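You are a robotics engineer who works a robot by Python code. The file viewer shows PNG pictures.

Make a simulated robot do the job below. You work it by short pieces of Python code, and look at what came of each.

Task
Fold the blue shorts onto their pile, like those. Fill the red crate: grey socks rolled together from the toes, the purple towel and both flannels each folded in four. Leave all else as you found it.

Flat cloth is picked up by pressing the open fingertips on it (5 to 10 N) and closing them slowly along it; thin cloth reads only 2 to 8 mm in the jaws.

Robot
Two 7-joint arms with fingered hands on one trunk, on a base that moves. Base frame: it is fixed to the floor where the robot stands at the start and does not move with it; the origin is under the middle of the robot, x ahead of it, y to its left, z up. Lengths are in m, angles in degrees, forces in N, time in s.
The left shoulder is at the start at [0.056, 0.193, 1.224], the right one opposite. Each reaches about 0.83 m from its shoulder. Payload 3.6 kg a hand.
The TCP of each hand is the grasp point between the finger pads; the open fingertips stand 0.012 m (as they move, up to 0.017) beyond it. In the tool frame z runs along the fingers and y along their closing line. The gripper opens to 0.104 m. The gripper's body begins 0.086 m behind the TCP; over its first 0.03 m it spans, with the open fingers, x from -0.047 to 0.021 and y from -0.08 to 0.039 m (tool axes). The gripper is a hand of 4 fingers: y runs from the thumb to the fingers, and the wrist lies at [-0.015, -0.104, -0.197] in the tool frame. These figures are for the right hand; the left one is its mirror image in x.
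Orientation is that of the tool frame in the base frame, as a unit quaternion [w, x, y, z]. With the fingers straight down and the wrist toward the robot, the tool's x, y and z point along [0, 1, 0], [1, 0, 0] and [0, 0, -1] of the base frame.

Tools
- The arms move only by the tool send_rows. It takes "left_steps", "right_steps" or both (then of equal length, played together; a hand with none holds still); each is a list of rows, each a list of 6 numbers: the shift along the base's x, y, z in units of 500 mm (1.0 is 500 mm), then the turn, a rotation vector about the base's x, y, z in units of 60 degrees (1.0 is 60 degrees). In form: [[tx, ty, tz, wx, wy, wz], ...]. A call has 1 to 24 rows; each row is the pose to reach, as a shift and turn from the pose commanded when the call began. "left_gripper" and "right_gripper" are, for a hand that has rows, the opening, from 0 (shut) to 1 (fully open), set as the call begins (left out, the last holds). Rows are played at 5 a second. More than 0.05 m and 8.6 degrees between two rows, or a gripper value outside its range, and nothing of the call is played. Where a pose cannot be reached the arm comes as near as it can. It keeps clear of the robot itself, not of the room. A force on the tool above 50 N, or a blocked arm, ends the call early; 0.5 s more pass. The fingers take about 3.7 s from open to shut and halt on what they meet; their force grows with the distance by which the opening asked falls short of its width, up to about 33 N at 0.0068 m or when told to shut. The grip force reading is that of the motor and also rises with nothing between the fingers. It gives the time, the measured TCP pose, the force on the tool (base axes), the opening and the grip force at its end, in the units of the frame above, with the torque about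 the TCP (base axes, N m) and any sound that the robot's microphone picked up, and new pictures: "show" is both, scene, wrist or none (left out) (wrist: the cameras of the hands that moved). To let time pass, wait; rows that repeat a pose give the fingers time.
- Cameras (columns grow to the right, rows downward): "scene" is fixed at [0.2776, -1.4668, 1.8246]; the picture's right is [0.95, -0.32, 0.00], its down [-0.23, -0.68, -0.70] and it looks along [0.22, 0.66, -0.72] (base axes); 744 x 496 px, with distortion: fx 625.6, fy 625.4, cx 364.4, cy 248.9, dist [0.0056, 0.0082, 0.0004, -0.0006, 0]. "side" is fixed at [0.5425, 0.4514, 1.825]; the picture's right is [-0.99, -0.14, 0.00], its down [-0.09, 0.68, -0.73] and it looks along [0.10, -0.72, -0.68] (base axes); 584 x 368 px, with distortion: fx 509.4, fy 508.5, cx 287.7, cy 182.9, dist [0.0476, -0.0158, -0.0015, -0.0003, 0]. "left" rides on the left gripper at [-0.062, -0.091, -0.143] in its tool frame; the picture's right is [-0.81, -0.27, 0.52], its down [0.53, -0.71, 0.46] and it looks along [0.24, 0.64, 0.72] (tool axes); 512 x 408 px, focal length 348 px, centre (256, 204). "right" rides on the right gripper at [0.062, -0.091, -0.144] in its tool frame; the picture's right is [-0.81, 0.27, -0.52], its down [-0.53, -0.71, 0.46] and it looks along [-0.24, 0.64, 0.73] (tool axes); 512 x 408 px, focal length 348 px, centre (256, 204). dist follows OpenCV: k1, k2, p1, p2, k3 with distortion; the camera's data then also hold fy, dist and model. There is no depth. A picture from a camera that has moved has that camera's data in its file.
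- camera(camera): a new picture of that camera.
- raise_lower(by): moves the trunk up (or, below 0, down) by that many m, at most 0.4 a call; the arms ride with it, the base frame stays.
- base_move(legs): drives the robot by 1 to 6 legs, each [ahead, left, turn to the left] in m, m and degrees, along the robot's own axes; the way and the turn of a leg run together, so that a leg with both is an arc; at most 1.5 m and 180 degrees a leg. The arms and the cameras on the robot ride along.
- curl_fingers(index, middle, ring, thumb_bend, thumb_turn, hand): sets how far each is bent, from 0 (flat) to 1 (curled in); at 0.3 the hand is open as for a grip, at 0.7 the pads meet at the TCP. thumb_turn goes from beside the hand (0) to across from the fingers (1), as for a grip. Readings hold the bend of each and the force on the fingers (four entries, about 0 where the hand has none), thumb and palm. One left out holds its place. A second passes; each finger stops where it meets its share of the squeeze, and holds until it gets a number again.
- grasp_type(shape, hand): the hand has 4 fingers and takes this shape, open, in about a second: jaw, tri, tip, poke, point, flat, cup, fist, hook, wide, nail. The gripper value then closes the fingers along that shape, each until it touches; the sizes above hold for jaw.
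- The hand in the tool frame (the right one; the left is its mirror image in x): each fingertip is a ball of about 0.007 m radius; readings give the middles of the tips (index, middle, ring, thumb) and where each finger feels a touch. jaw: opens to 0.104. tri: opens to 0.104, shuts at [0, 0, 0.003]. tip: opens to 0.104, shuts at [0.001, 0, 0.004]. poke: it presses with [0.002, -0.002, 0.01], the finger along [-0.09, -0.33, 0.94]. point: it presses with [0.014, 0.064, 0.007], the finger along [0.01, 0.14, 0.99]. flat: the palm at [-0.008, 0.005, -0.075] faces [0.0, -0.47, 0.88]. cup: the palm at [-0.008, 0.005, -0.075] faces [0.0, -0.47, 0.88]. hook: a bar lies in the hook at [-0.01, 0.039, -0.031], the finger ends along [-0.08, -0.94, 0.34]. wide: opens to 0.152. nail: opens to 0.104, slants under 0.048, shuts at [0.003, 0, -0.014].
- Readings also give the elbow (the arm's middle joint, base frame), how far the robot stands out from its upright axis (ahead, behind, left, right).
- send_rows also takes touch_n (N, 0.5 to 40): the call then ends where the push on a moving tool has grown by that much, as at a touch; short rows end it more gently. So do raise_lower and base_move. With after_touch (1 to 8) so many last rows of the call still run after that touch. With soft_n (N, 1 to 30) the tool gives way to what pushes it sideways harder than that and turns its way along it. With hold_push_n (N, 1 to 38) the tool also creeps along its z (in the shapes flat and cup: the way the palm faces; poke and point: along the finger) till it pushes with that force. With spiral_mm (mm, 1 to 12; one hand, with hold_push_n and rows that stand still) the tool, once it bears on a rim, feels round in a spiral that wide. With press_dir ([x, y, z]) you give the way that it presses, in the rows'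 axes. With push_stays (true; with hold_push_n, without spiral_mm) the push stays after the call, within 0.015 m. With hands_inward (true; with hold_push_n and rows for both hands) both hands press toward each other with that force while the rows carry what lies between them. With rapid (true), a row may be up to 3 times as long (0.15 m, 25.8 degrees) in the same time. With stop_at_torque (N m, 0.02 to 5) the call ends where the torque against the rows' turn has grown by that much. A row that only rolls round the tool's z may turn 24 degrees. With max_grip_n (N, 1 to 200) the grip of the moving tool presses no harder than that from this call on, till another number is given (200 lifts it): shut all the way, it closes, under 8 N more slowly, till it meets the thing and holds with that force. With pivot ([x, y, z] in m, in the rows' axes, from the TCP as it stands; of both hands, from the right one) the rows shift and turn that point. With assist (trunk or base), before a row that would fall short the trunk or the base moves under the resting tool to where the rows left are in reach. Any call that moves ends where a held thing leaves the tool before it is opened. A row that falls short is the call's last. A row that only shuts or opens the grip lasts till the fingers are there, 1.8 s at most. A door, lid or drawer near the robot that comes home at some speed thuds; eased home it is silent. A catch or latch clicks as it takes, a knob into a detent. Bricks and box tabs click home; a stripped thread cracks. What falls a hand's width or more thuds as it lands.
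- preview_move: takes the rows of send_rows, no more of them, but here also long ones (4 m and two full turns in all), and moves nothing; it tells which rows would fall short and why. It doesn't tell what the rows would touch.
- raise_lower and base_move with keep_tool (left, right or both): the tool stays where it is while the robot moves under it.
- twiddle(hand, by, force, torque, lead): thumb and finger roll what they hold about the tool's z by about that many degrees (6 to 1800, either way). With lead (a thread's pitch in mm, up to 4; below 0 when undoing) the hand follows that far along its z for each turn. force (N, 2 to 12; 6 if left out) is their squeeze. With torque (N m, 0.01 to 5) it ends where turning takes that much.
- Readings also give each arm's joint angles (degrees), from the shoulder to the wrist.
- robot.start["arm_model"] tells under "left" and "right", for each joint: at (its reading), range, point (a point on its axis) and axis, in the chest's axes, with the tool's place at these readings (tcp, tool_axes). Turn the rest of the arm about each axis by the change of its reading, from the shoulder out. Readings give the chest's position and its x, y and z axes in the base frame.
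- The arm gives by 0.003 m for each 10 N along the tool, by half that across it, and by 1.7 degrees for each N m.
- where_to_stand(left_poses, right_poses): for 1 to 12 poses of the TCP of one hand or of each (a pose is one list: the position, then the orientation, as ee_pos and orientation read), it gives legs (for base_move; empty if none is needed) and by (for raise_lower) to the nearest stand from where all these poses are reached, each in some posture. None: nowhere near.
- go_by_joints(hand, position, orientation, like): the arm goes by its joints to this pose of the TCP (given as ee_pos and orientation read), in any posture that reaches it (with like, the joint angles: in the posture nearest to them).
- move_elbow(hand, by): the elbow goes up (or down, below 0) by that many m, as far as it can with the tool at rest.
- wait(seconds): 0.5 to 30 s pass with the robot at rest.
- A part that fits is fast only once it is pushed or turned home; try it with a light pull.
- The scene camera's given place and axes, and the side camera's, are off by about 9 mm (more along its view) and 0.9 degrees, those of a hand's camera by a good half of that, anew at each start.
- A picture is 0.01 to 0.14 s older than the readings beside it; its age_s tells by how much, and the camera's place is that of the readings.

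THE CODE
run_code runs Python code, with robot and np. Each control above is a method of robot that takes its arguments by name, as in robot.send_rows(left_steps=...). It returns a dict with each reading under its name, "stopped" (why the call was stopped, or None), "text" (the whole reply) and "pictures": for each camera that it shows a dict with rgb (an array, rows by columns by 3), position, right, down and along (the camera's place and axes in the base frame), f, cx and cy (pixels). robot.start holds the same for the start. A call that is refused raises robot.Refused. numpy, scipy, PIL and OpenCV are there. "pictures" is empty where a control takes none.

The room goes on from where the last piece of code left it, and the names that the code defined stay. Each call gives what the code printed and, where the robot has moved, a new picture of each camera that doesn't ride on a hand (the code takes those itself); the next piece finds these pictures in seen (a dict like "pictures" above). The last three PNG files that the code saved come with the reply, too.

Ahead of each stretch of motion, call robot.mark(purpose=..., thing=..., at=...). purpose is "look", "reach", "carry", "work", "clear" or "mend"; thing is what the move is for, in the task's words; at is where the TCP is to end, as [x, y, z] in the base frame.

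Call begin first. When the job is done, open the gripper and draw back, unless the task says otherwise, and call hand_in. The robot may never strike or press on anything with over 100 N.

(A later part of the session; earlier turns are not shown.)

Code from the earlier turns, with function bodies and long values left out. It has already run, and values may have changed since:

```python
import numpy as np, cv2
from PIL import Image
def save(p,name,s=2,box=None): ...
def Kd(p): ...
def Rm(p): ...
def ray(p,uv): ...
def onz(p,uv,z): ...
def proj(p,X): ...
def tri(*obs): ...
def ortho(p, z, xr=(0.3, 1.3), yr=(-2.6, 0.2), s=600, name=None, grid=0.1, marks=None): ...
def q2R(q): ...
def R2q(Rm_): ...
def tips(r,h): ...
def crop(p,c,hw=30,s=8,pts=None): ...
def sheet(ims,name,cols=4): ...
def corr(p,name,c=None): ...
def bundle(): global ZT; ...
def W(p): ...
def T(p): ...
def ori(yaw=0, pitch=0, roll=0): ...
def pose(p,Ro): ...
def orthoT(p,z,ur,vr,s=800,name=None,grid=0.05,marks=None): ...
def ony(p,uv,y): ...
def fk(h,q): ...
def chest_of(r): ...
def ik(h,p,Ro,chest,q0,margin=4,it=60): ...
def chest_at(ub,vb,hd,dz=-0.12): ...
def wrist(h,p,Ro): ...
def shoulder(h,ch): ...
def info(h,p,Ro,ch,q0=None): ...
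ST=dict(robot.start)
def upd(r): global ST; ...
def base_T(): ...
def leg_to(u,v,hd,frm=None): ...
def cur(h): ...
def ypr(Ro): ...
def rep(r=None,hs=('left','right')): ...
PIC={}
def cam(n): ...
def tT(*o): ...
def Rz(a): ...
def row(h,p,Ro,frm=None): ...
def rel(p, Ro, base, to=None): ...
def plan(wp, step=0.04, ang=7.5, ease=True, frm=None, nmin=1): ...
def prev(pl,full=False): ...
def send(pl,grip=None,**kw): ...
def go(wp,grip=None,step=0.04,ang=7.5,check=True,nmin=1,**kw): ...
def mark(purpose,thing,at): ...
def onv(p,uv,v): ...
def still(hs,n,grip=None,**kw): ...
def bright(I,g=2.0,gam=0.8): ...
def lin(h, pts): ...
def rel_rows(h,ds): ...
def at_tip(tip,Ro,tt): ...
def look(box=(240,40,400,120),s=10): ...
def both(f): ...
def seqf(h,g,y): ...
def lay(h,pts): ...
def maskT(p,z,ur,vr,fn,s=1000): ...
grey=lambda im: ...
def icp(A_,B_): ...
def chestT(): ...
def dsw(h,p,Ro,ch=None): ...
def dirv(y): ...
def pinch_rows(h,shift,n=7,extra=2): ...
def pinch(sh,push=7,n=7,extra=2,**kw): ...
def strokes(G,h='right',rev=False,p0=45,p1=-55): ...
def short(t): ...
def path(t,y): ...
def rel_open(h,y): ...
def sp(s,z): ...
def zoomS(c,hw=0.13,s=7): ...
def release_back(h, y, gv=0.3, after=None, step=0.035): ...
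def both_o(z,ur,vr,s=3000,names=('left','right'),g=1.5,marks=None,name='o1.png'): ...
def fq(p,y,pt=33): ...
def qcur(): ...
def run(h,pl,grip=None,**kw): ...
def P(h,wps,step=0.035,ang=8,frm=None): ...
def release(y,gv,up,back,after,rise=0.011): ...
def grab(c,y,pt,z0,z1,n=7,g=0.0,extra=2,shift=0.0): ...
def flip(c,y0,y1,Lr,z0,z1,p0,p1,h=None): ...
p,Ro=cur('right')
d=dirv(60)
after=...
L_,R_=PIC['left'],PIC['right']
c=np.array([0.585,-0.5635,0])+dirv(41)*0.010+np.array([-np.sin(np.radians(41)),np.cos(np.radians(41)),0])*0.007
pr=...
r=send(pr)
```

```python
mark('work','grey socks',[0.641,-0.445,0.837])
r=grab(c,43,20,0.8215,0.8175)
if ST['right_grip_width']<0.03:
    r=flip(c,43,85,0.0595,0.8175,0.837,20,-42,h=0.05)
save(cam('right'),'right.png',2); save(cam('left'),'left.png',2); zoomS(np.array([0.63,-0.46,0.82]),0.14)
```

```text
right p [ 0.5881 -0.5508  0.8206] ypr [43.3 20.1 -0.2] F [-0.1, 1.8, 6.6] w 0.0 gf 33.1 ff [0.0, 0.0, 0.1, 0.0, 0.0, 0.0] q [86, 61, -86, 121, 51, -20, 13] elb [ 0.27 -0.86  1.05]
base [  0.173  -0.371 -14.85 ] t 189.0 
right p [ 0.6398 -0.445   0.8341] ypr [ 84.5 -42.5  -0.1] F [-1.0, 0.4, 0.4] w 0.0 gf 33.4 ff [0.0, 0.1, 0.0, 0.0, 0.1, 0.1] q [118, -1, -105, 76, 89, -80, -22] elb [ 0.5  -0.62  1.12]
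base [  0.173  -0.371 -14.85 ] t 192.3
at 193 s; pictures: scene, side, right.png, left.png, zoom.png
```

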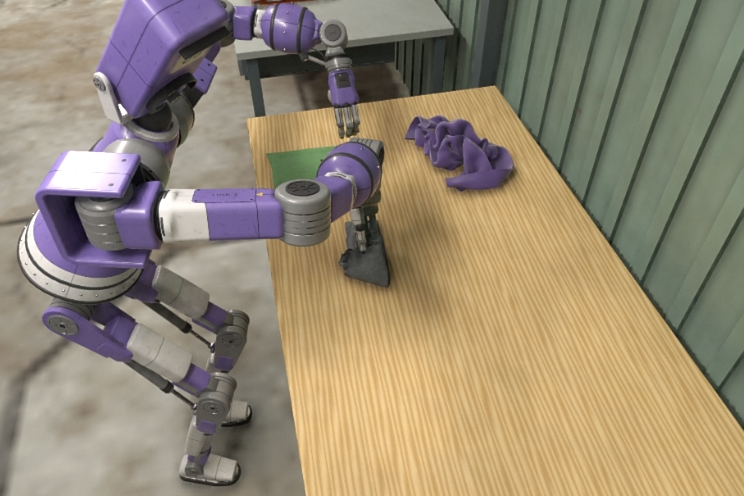

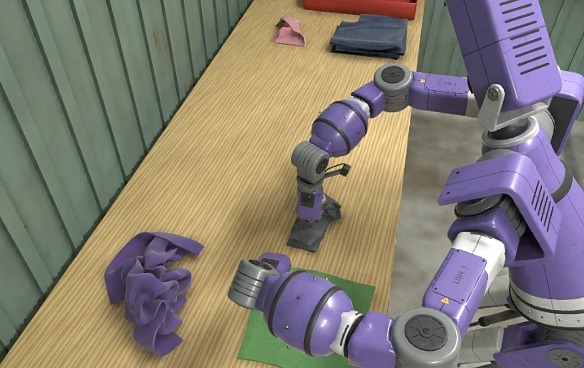

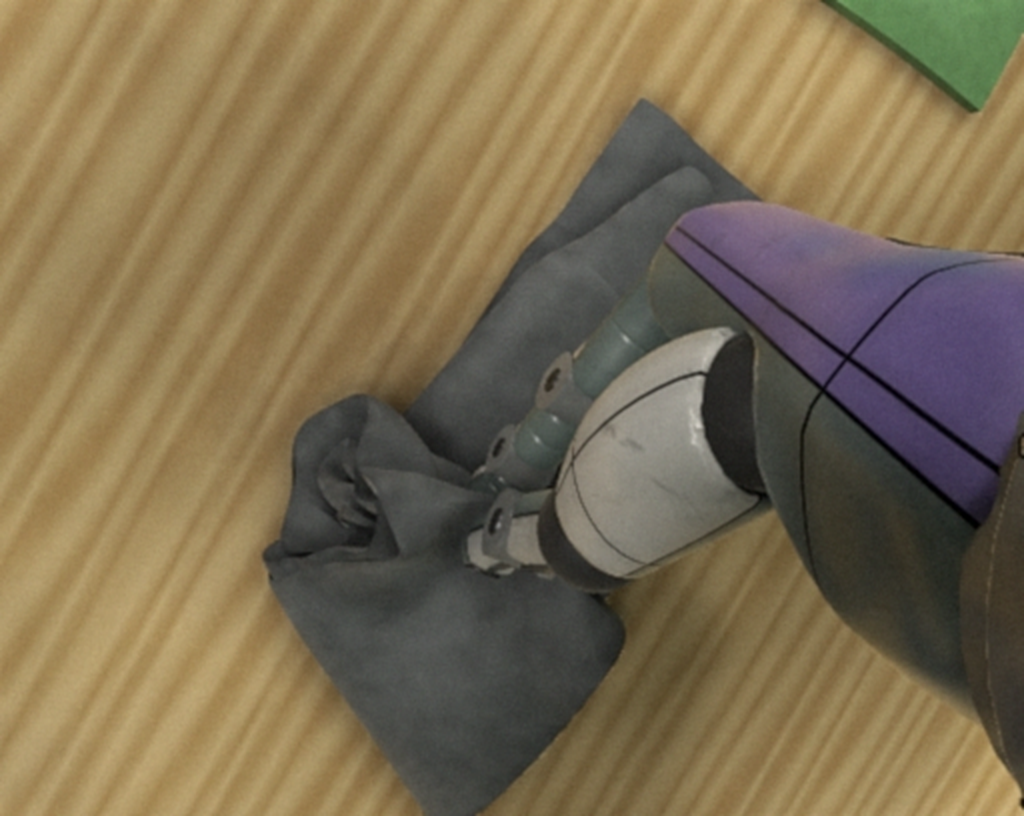

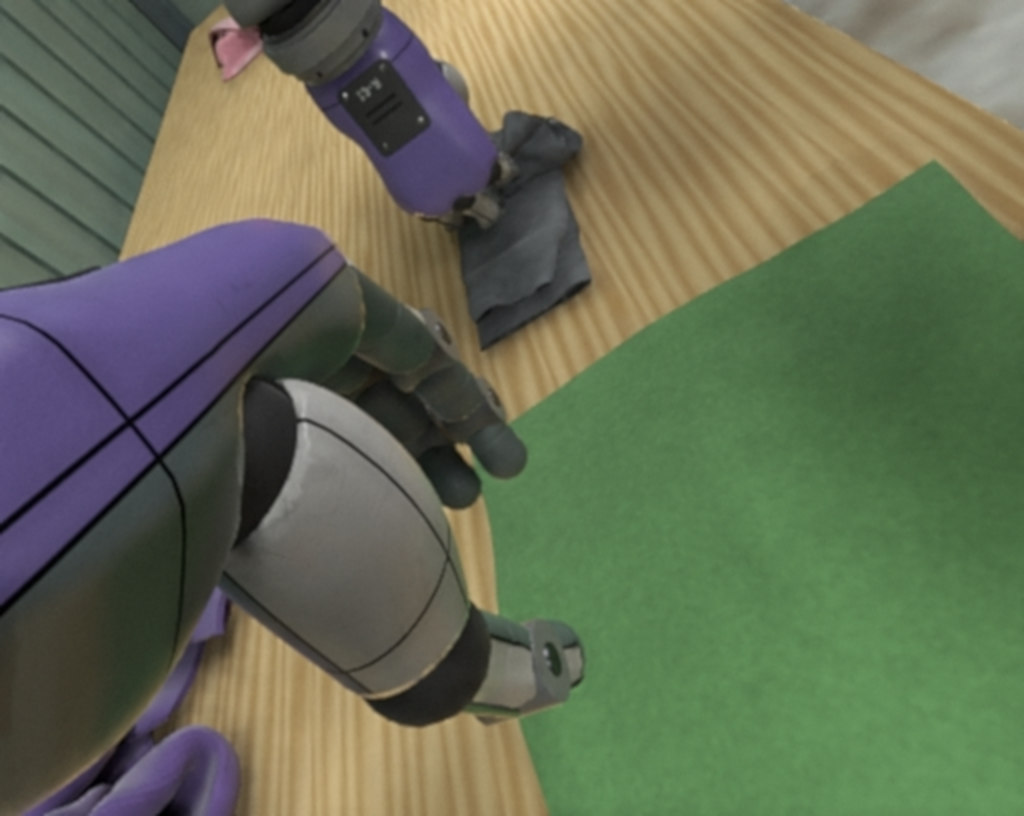

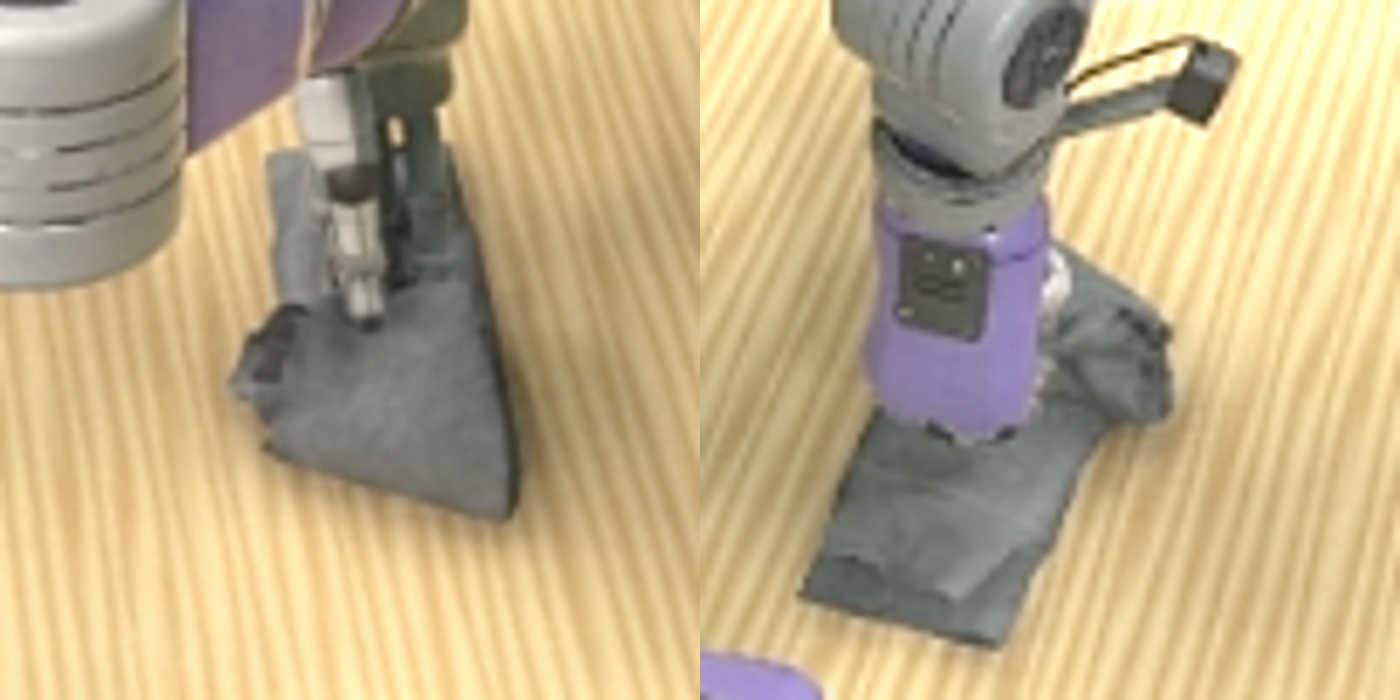

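```python
both_o(0.825,(0.52,0.74),(-0.58,-0.28),s=2500,names=('left','right'),g=1.5)
sheet([bright(orthoT(PIC[n],0.82,(0.52,0.74),(-0.58,-0.28),2500,grid=0.02),1.4) for n in ('scene','side')],'o2.png',2)
I=Image.fromarray(PIC['right']['rgb']).crop((110,170,330,408)).resize((990,1071),Image.BICUBIC); bright(I,1.8).save('z.png')
```

```text
at 193 s; pictures: o1.png, o2.png, z.png
```

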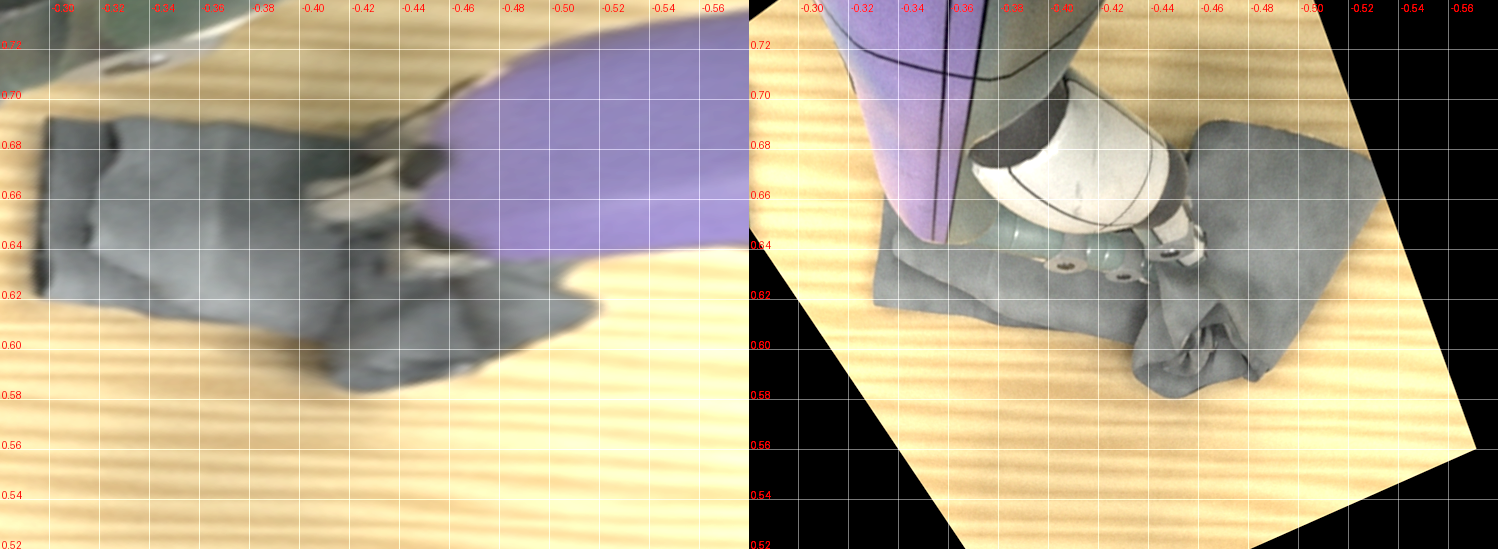

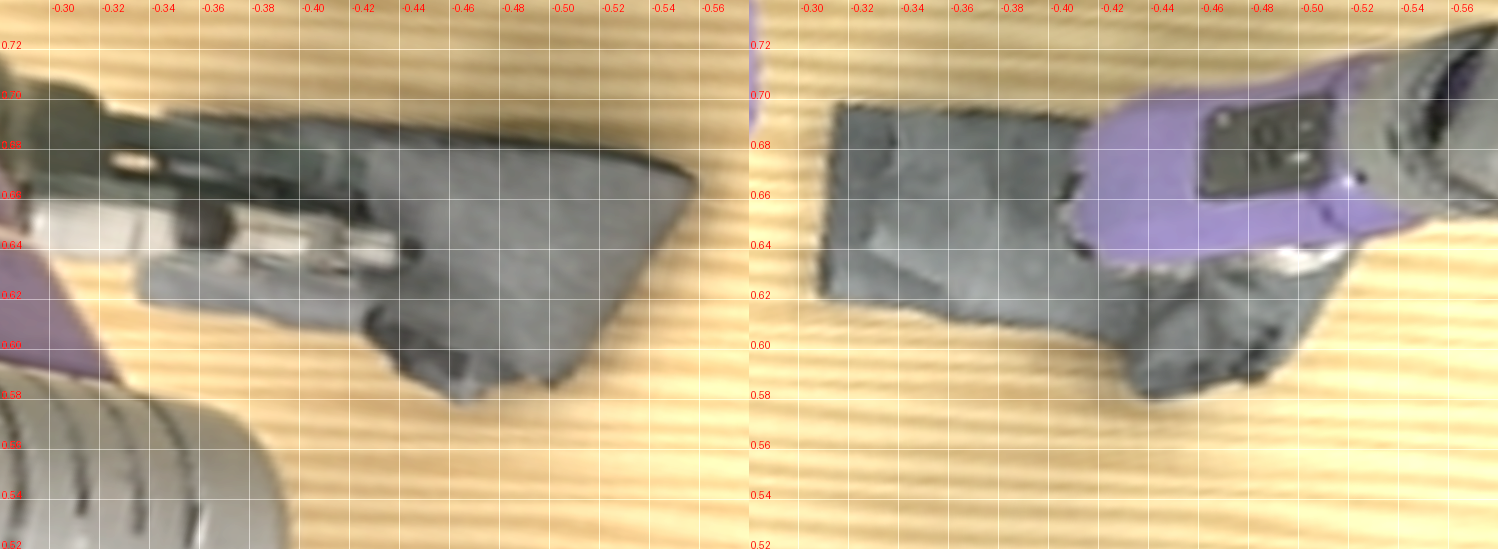

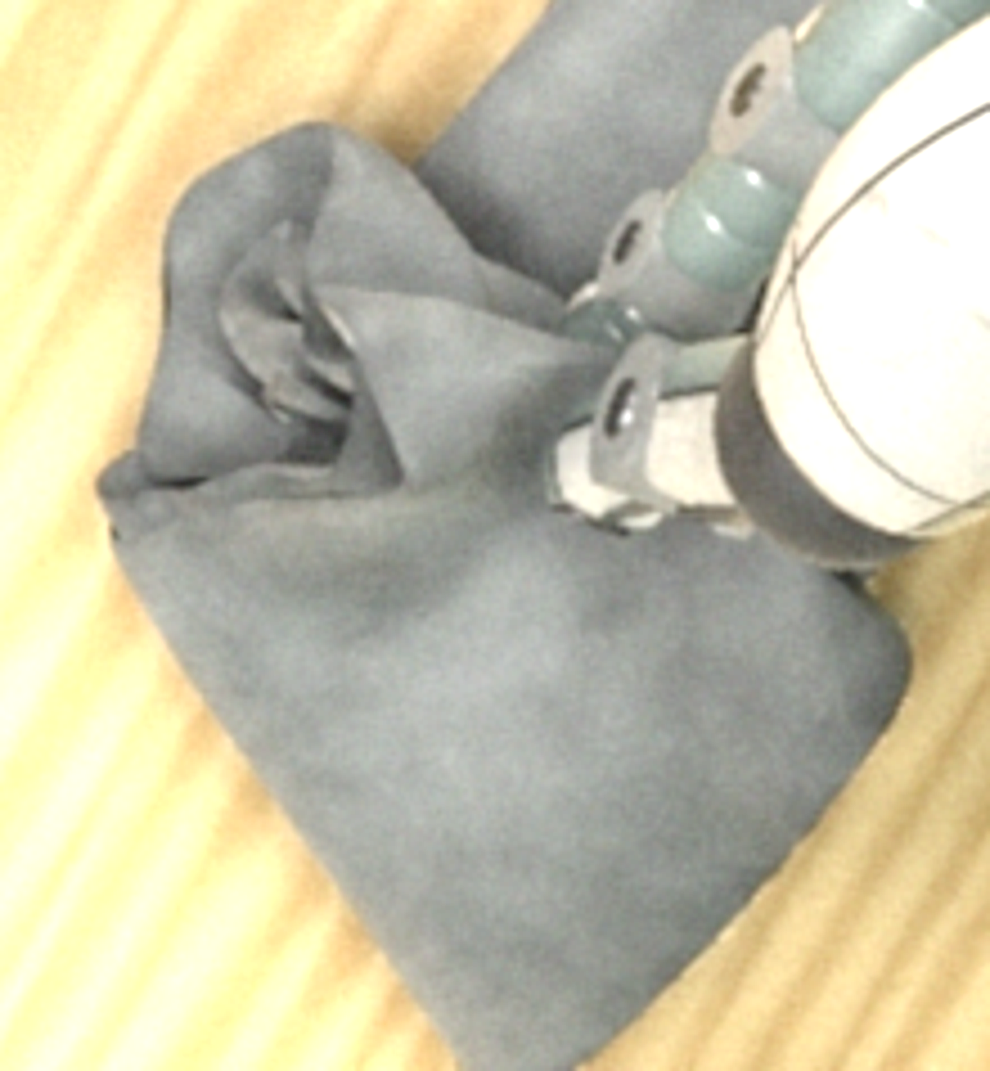

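```python
mark('reach','grey socks',[0.63,-0.505,0.885])
p,Ro=cur('right'); d=dirv(85)
after=[(p+d*0.04+[0,0,0.042],ori(82,-28)),(np.array([0.637,-0.462,0.895]),ori(73,0)),(np.array([0.63,-0.502,0.887]),ori(66,18))]
r=release(85,0.38,0,0,after,rise=0.011)
save(cam('right'),'right.png',2); cam('left')
zoomS(np.array([0.63,-0.46,0.82]),0.14)
both_o(0.825,(0.52,0.74),(-0.58,-0.28),s=2500,names=('side','right'),g=1.5)
```

```text
right p [ 0.6304 -0.5026  0.8863] ypr [66.1 18.1 -0.1] F [-0.4, 0.3, 0.0] w 0.0408 gf 0.0 ff [0.0, 0.0, 0.1, 0.1, 0.0, 0.0] q [87, 45, -66, 107, 96, -47, -35] elb [ 0.34 -0.82  1.02]
base [  0.173  -0.371 -14.85 ] t 196.0
at 196 s; pictures: scene, side, right.png, zoom.png, o1.png
```

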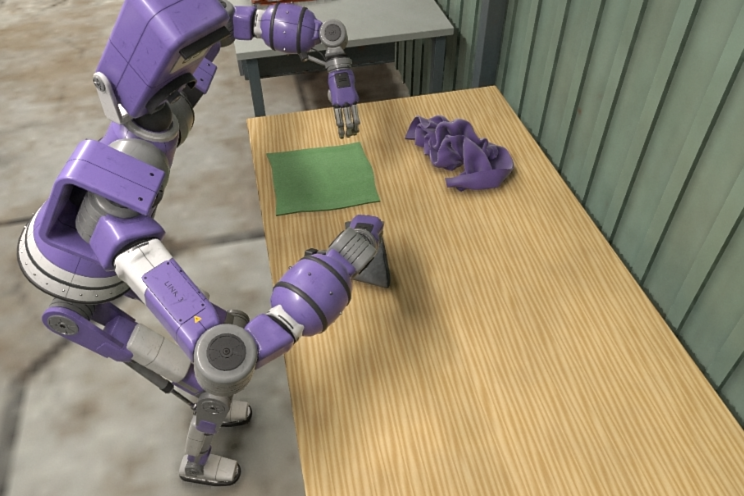

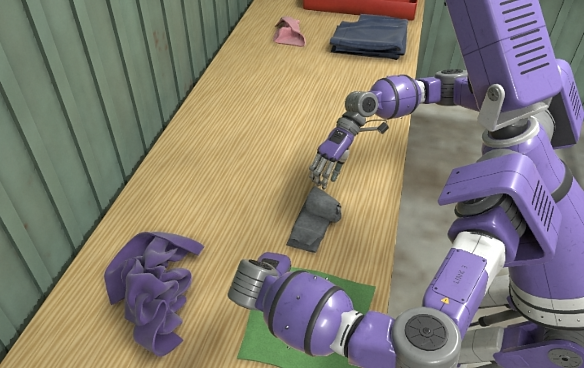

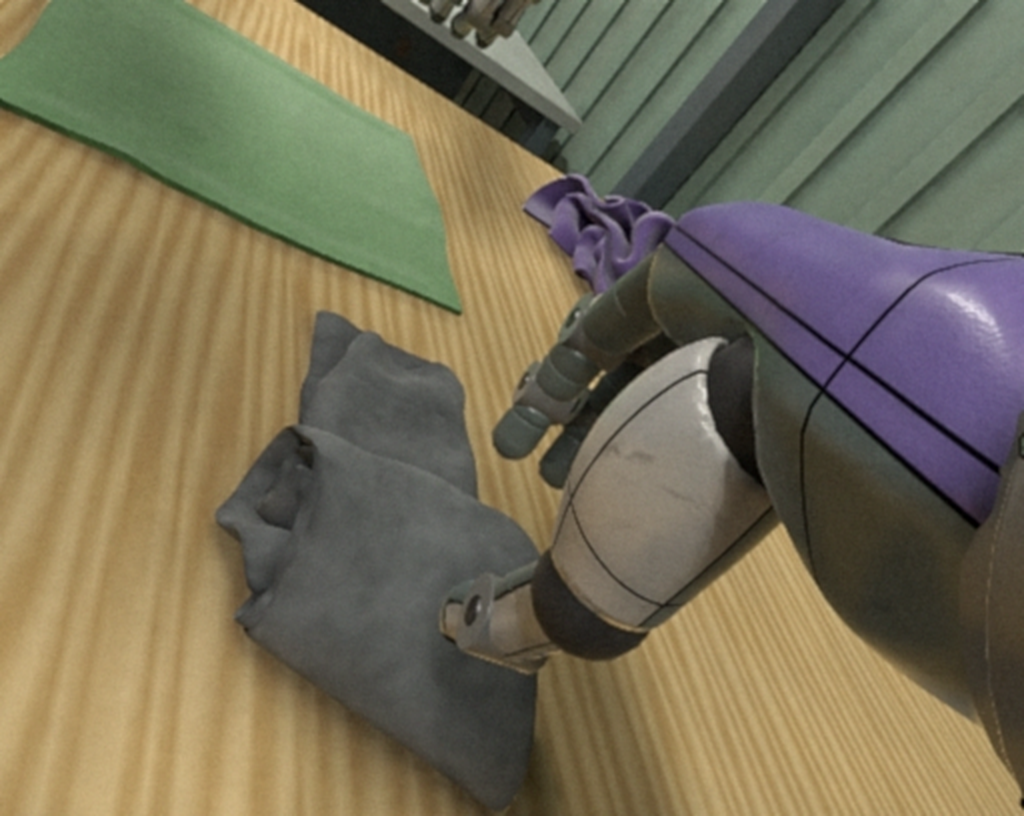

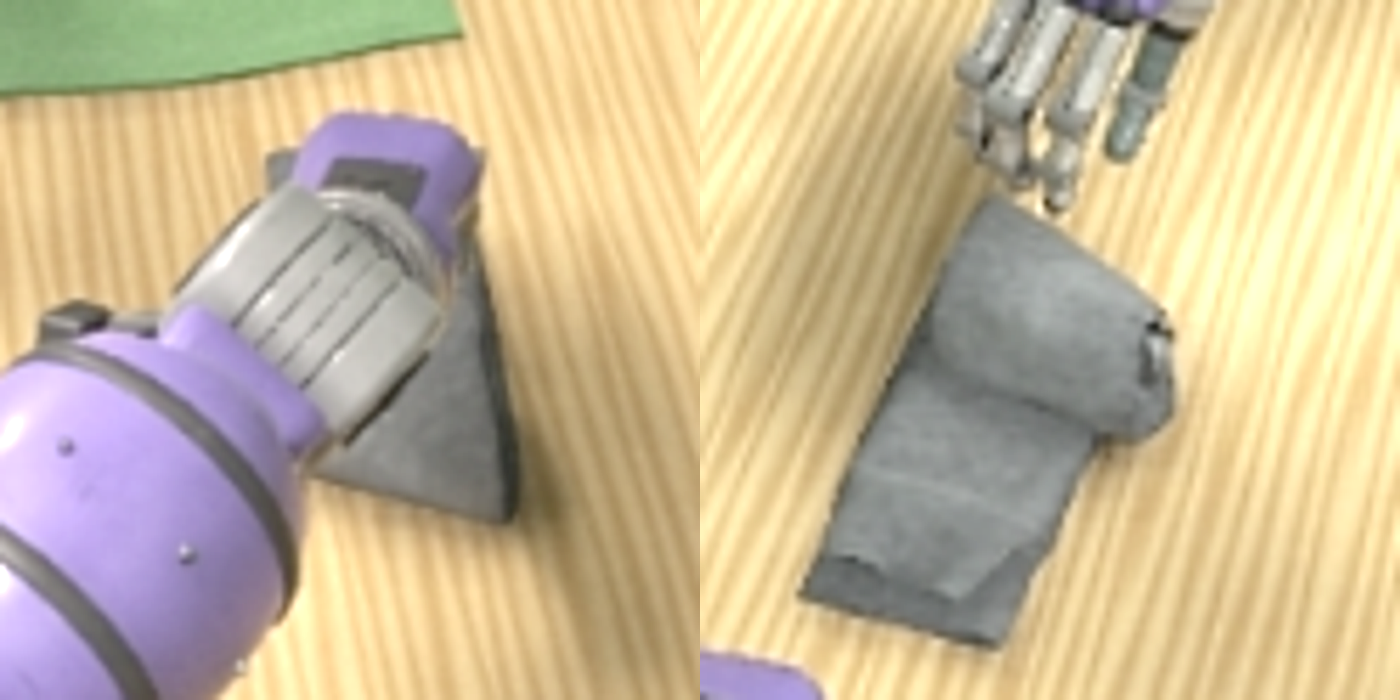

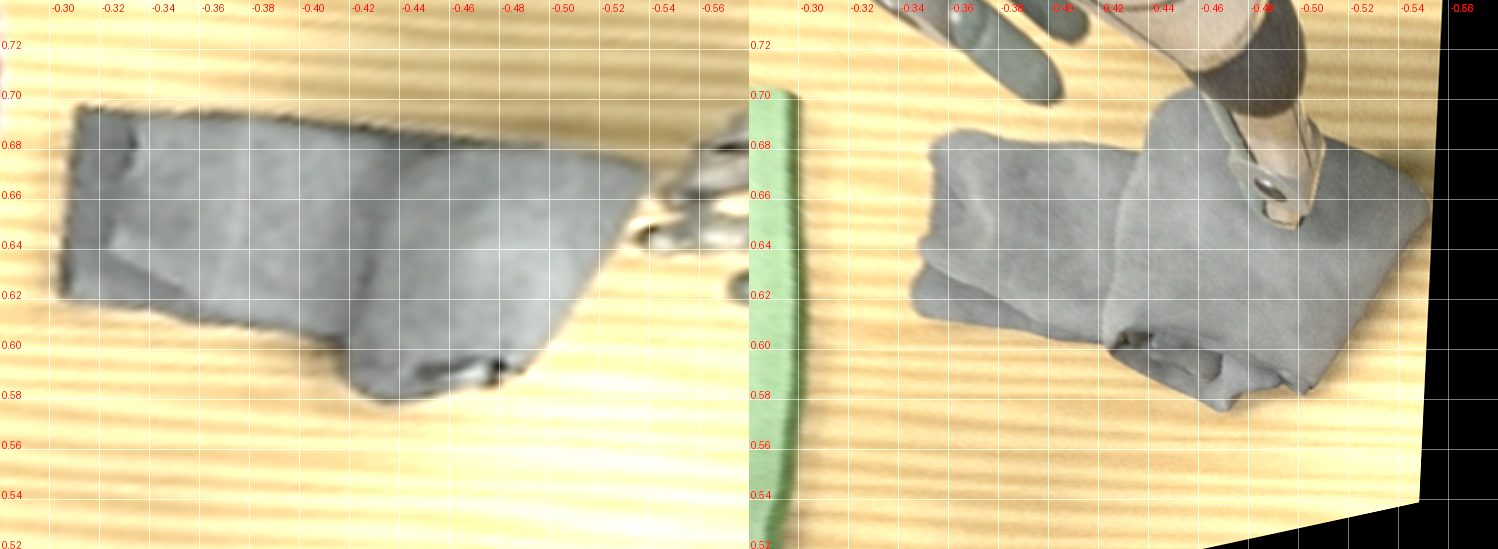

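```python
y=62
c=np.array([0.626,-0.522,0])+dirv(y)*0.017+dirv(y+90)*0.006
print(c)
mark('reach','grey socks',[c[0],c[1],0.824])
r=run('right',P('right',[(np.r_[c[:2]-dirv(y)[:2]*0.004,0.85],ori(y+1,20)),(np.r_[c[:2],0.8245],ori(y,20))],0.02,7.5),0.5)
save(cam('right'),'right0.png',2)
mark('work','grey socks',[0.652,-0.38,0.84])
r=grab(c,y,20,0.824,0.8175,n=9,extra=2)
save(cam('right'),'right.png',2); zoomS(np.array([0.63,-0.46,0.82]),0.14)
```

```text
[ 0.6287 -0.5042  0.    ]
right p [ 0.6281 -0.5041  0.8249] ypr [62.2 20.  -0.2] F [-0.5, 0.1, 1.0] w 0.0505 gf 0.0 ff [0.1, 0.0, 0.0, 0.0, 0.1, 0.1] q [80, 45, -69, 104, 93, -38, -39] elb [ 0.33 -0.82  1.  ]
base [  0.173  -0.371 -14.85 ] t 197.4 
right p [ 0.6299 -0.5041  0.8199] ypr [61.7 20.4 -0.3] F [0.4, 0.3, 5.0] w 0.0 gf 33.2 ff [0.0, 0.0, 0.1, 0.0, 0.1, 0.1] q [79, 45, -69, 104, 93, -37, -40] elb [ 0.32 -0.82  1.  ]
base [  0.173  -0.371 -14.85 ] t 200.1
at 201 s; pictures: scene, side, right0.png, right.png, zoom.png
```

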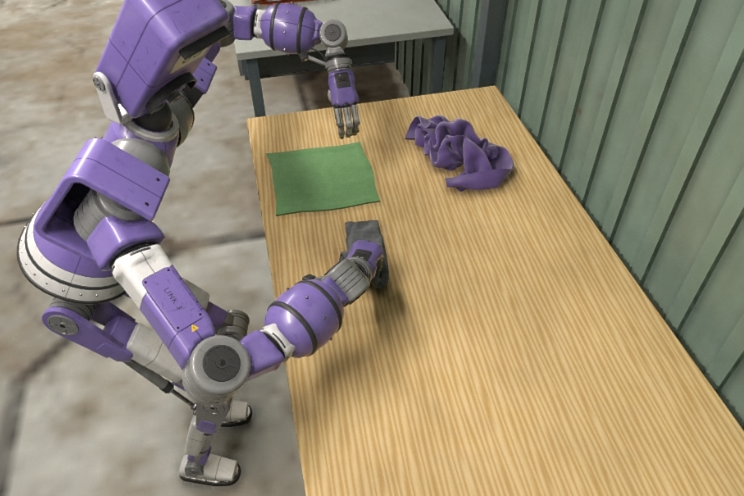

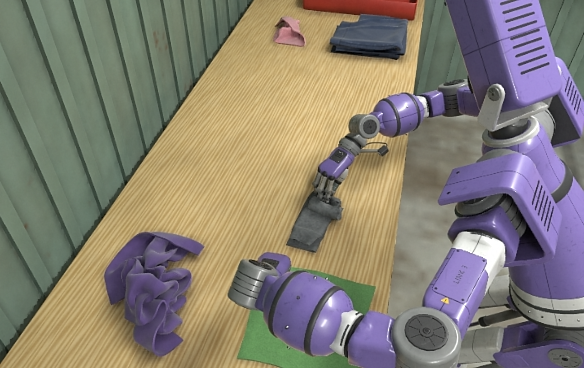

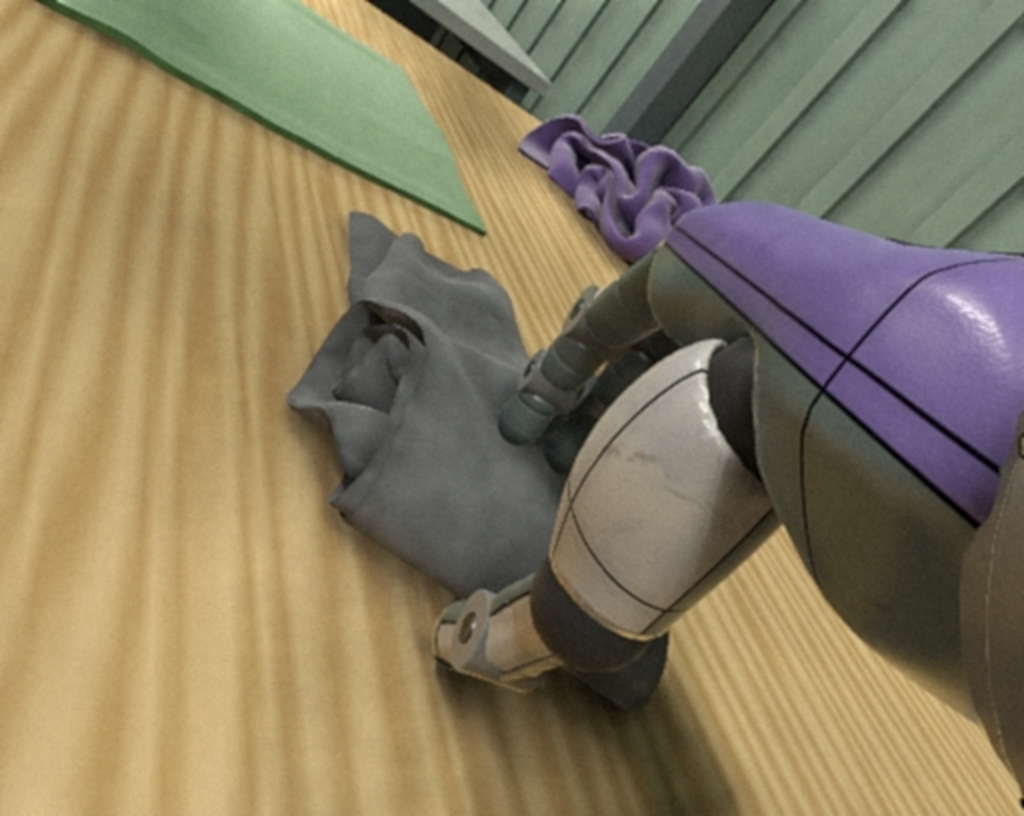

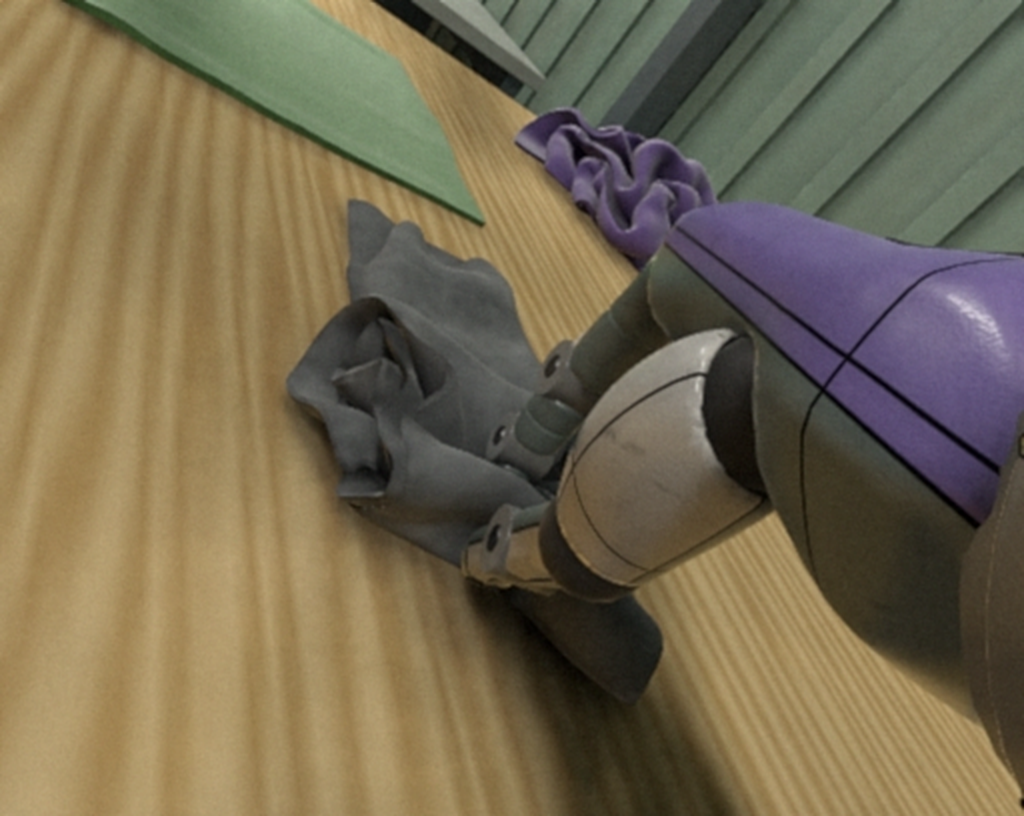

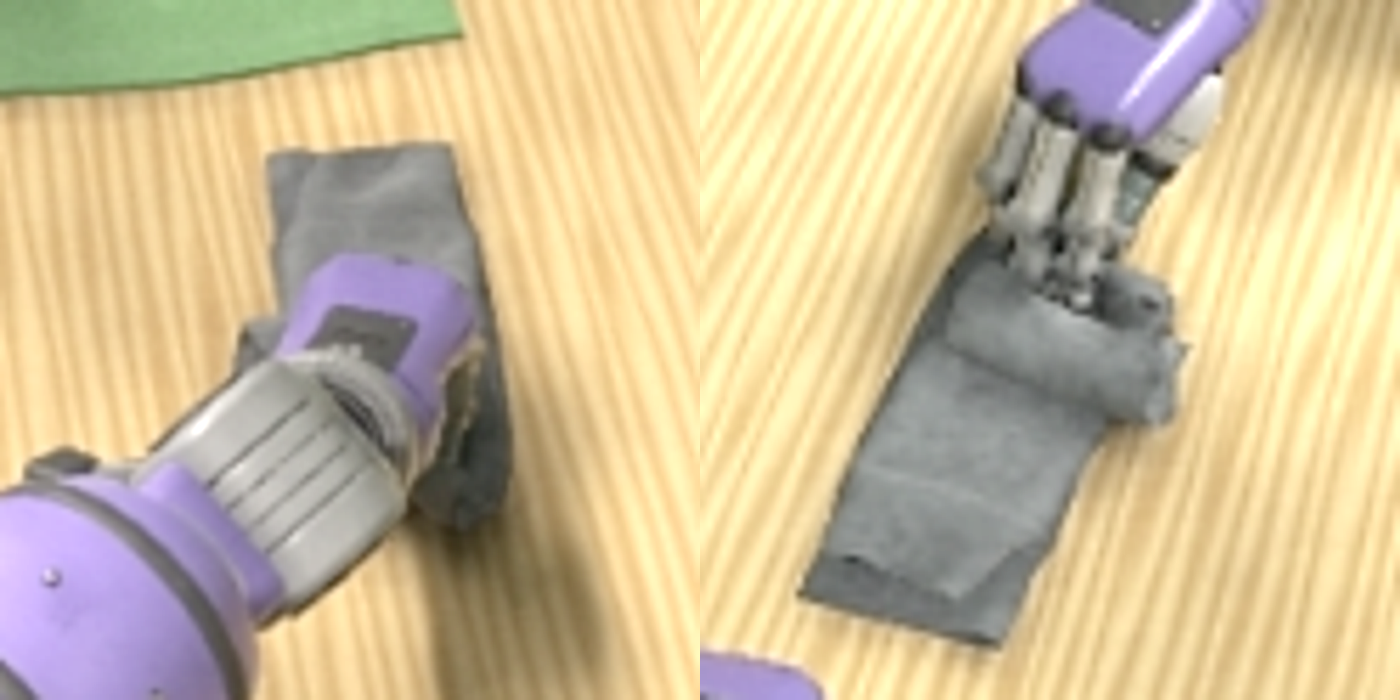

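```python
r=flip(c,62,94,0.058,0.8175,0.838,20,-42,h=0.05)
save(cam('right'),'right.png',2); cam('left'); zoomS(np.array([0.64,-0.41,0.82]),0.14)
both_o(0.825,(0.54,0.76),(-0.54,-0.26),s=2500,names=('scene','right'),g=1.5)
```

```text
right p [ 0.652  -0.3908  0.836 ] ypr [ 93.7 -42.2   0. ] F [-1.1, 0.0, 0.4] w 0.0 gf 33.2 ff [0.0, 0.0, 0.1, 0.1, 0.0, 0.1] q [110, -10, -95, 66, 80, -88, -32] elb [ 0.5  -0.57  1.09]
base [  0.173  -0.371 -14.85 ] t 205.5
at 205 s; pictures: scene, side, right.png, zoom.png, o1.png
```

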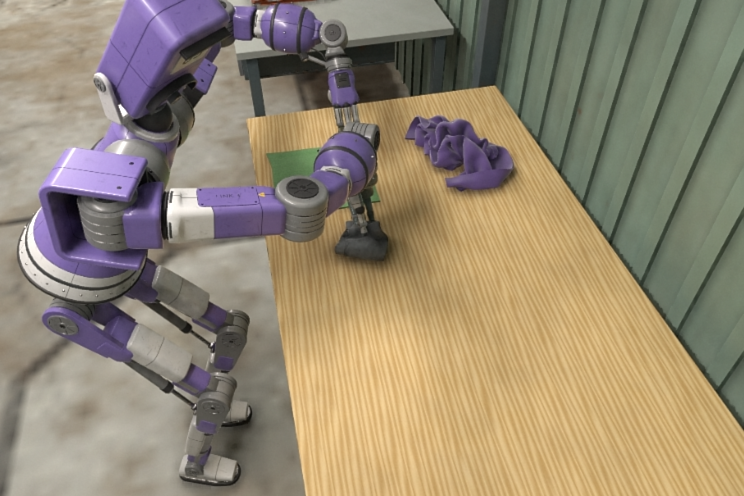

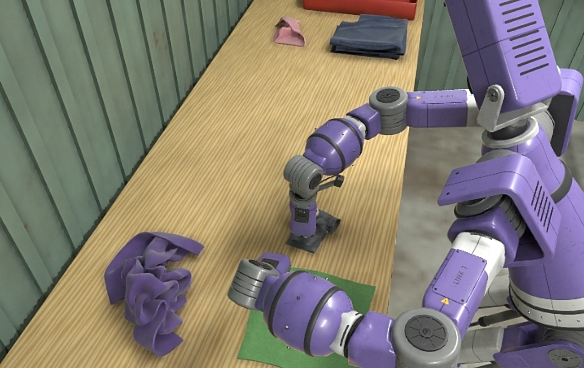

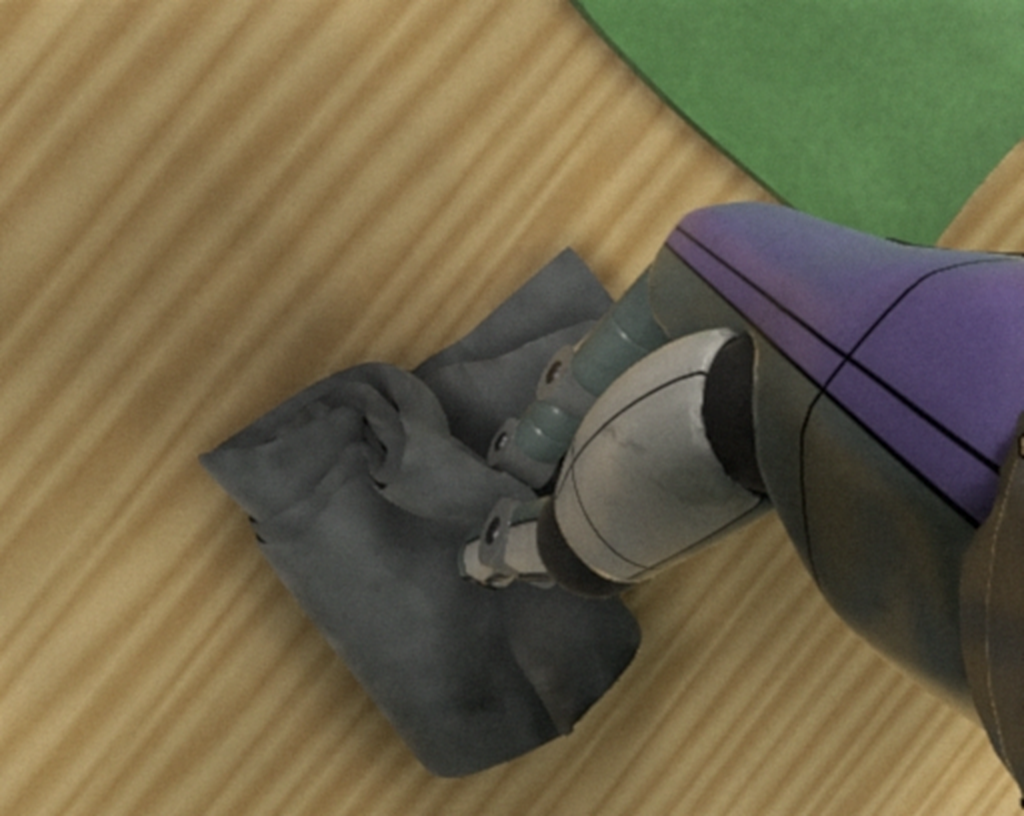

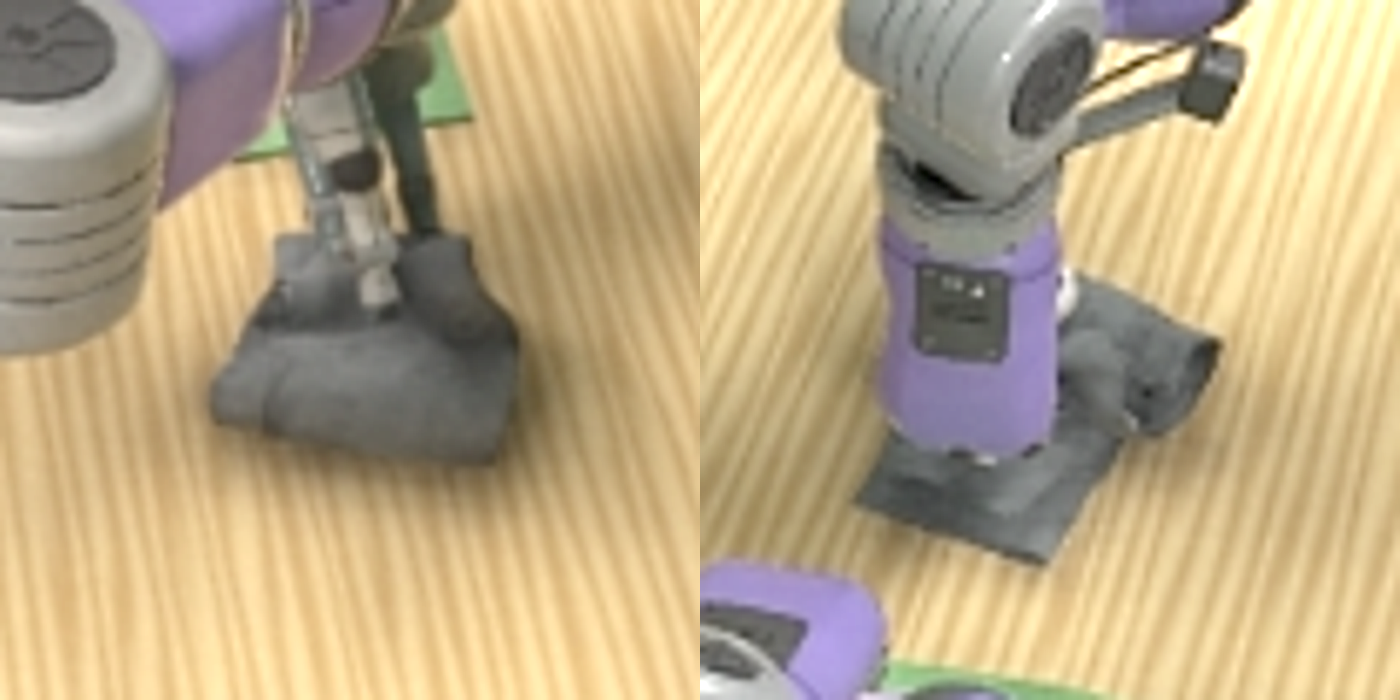

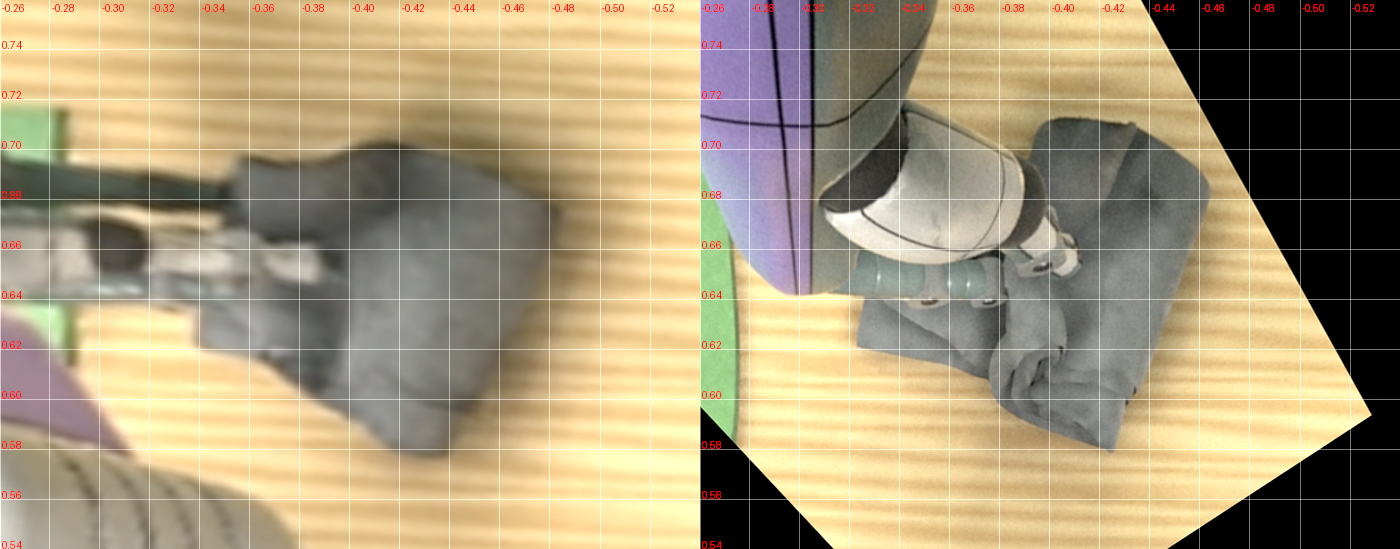

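```python
mark('reach','grey socks',[0.635,-0.43,0.89])
p,Ro=cur('right'); d=dirv(94)
after=[(p+d*0.04+[0,0,0.042],ori(90,-28)),(np.array([0.643,-0.395,0.897]),ori(81,0)),(np.array([0.635,-0.428,0.89]),ori(74,18))]
r=release(94,0.42,0,0,after,rise=0.013)
save(cam('right'),'right.png',2); cam('left')
zoomS(np.array([0.64,-0.41,0.82]),0.12)
both_o(0.825,(0.54,0.76),(-0.54,-0.26),s=2500,names=('side','right'),g=1.5)
```

```text
right p [ 0.6351 -0.4279  0.8896] ypr [74.4 18.  -0.3] F [-0.6, 0.5, 0.2] w 0.0447 gf 0.0 ff [0.1, 0.0, 0.0, 0.0, 0.0, 0.0] q [88, 32, -67, 102, 93, -52, -35] elb [ 0.39 -0.78  1.01]
base [  0.173  -0.371 -14.85 ] t 209.1
at 209 s; pictures: scene, side, right.png, zoom.png, o1.png
```

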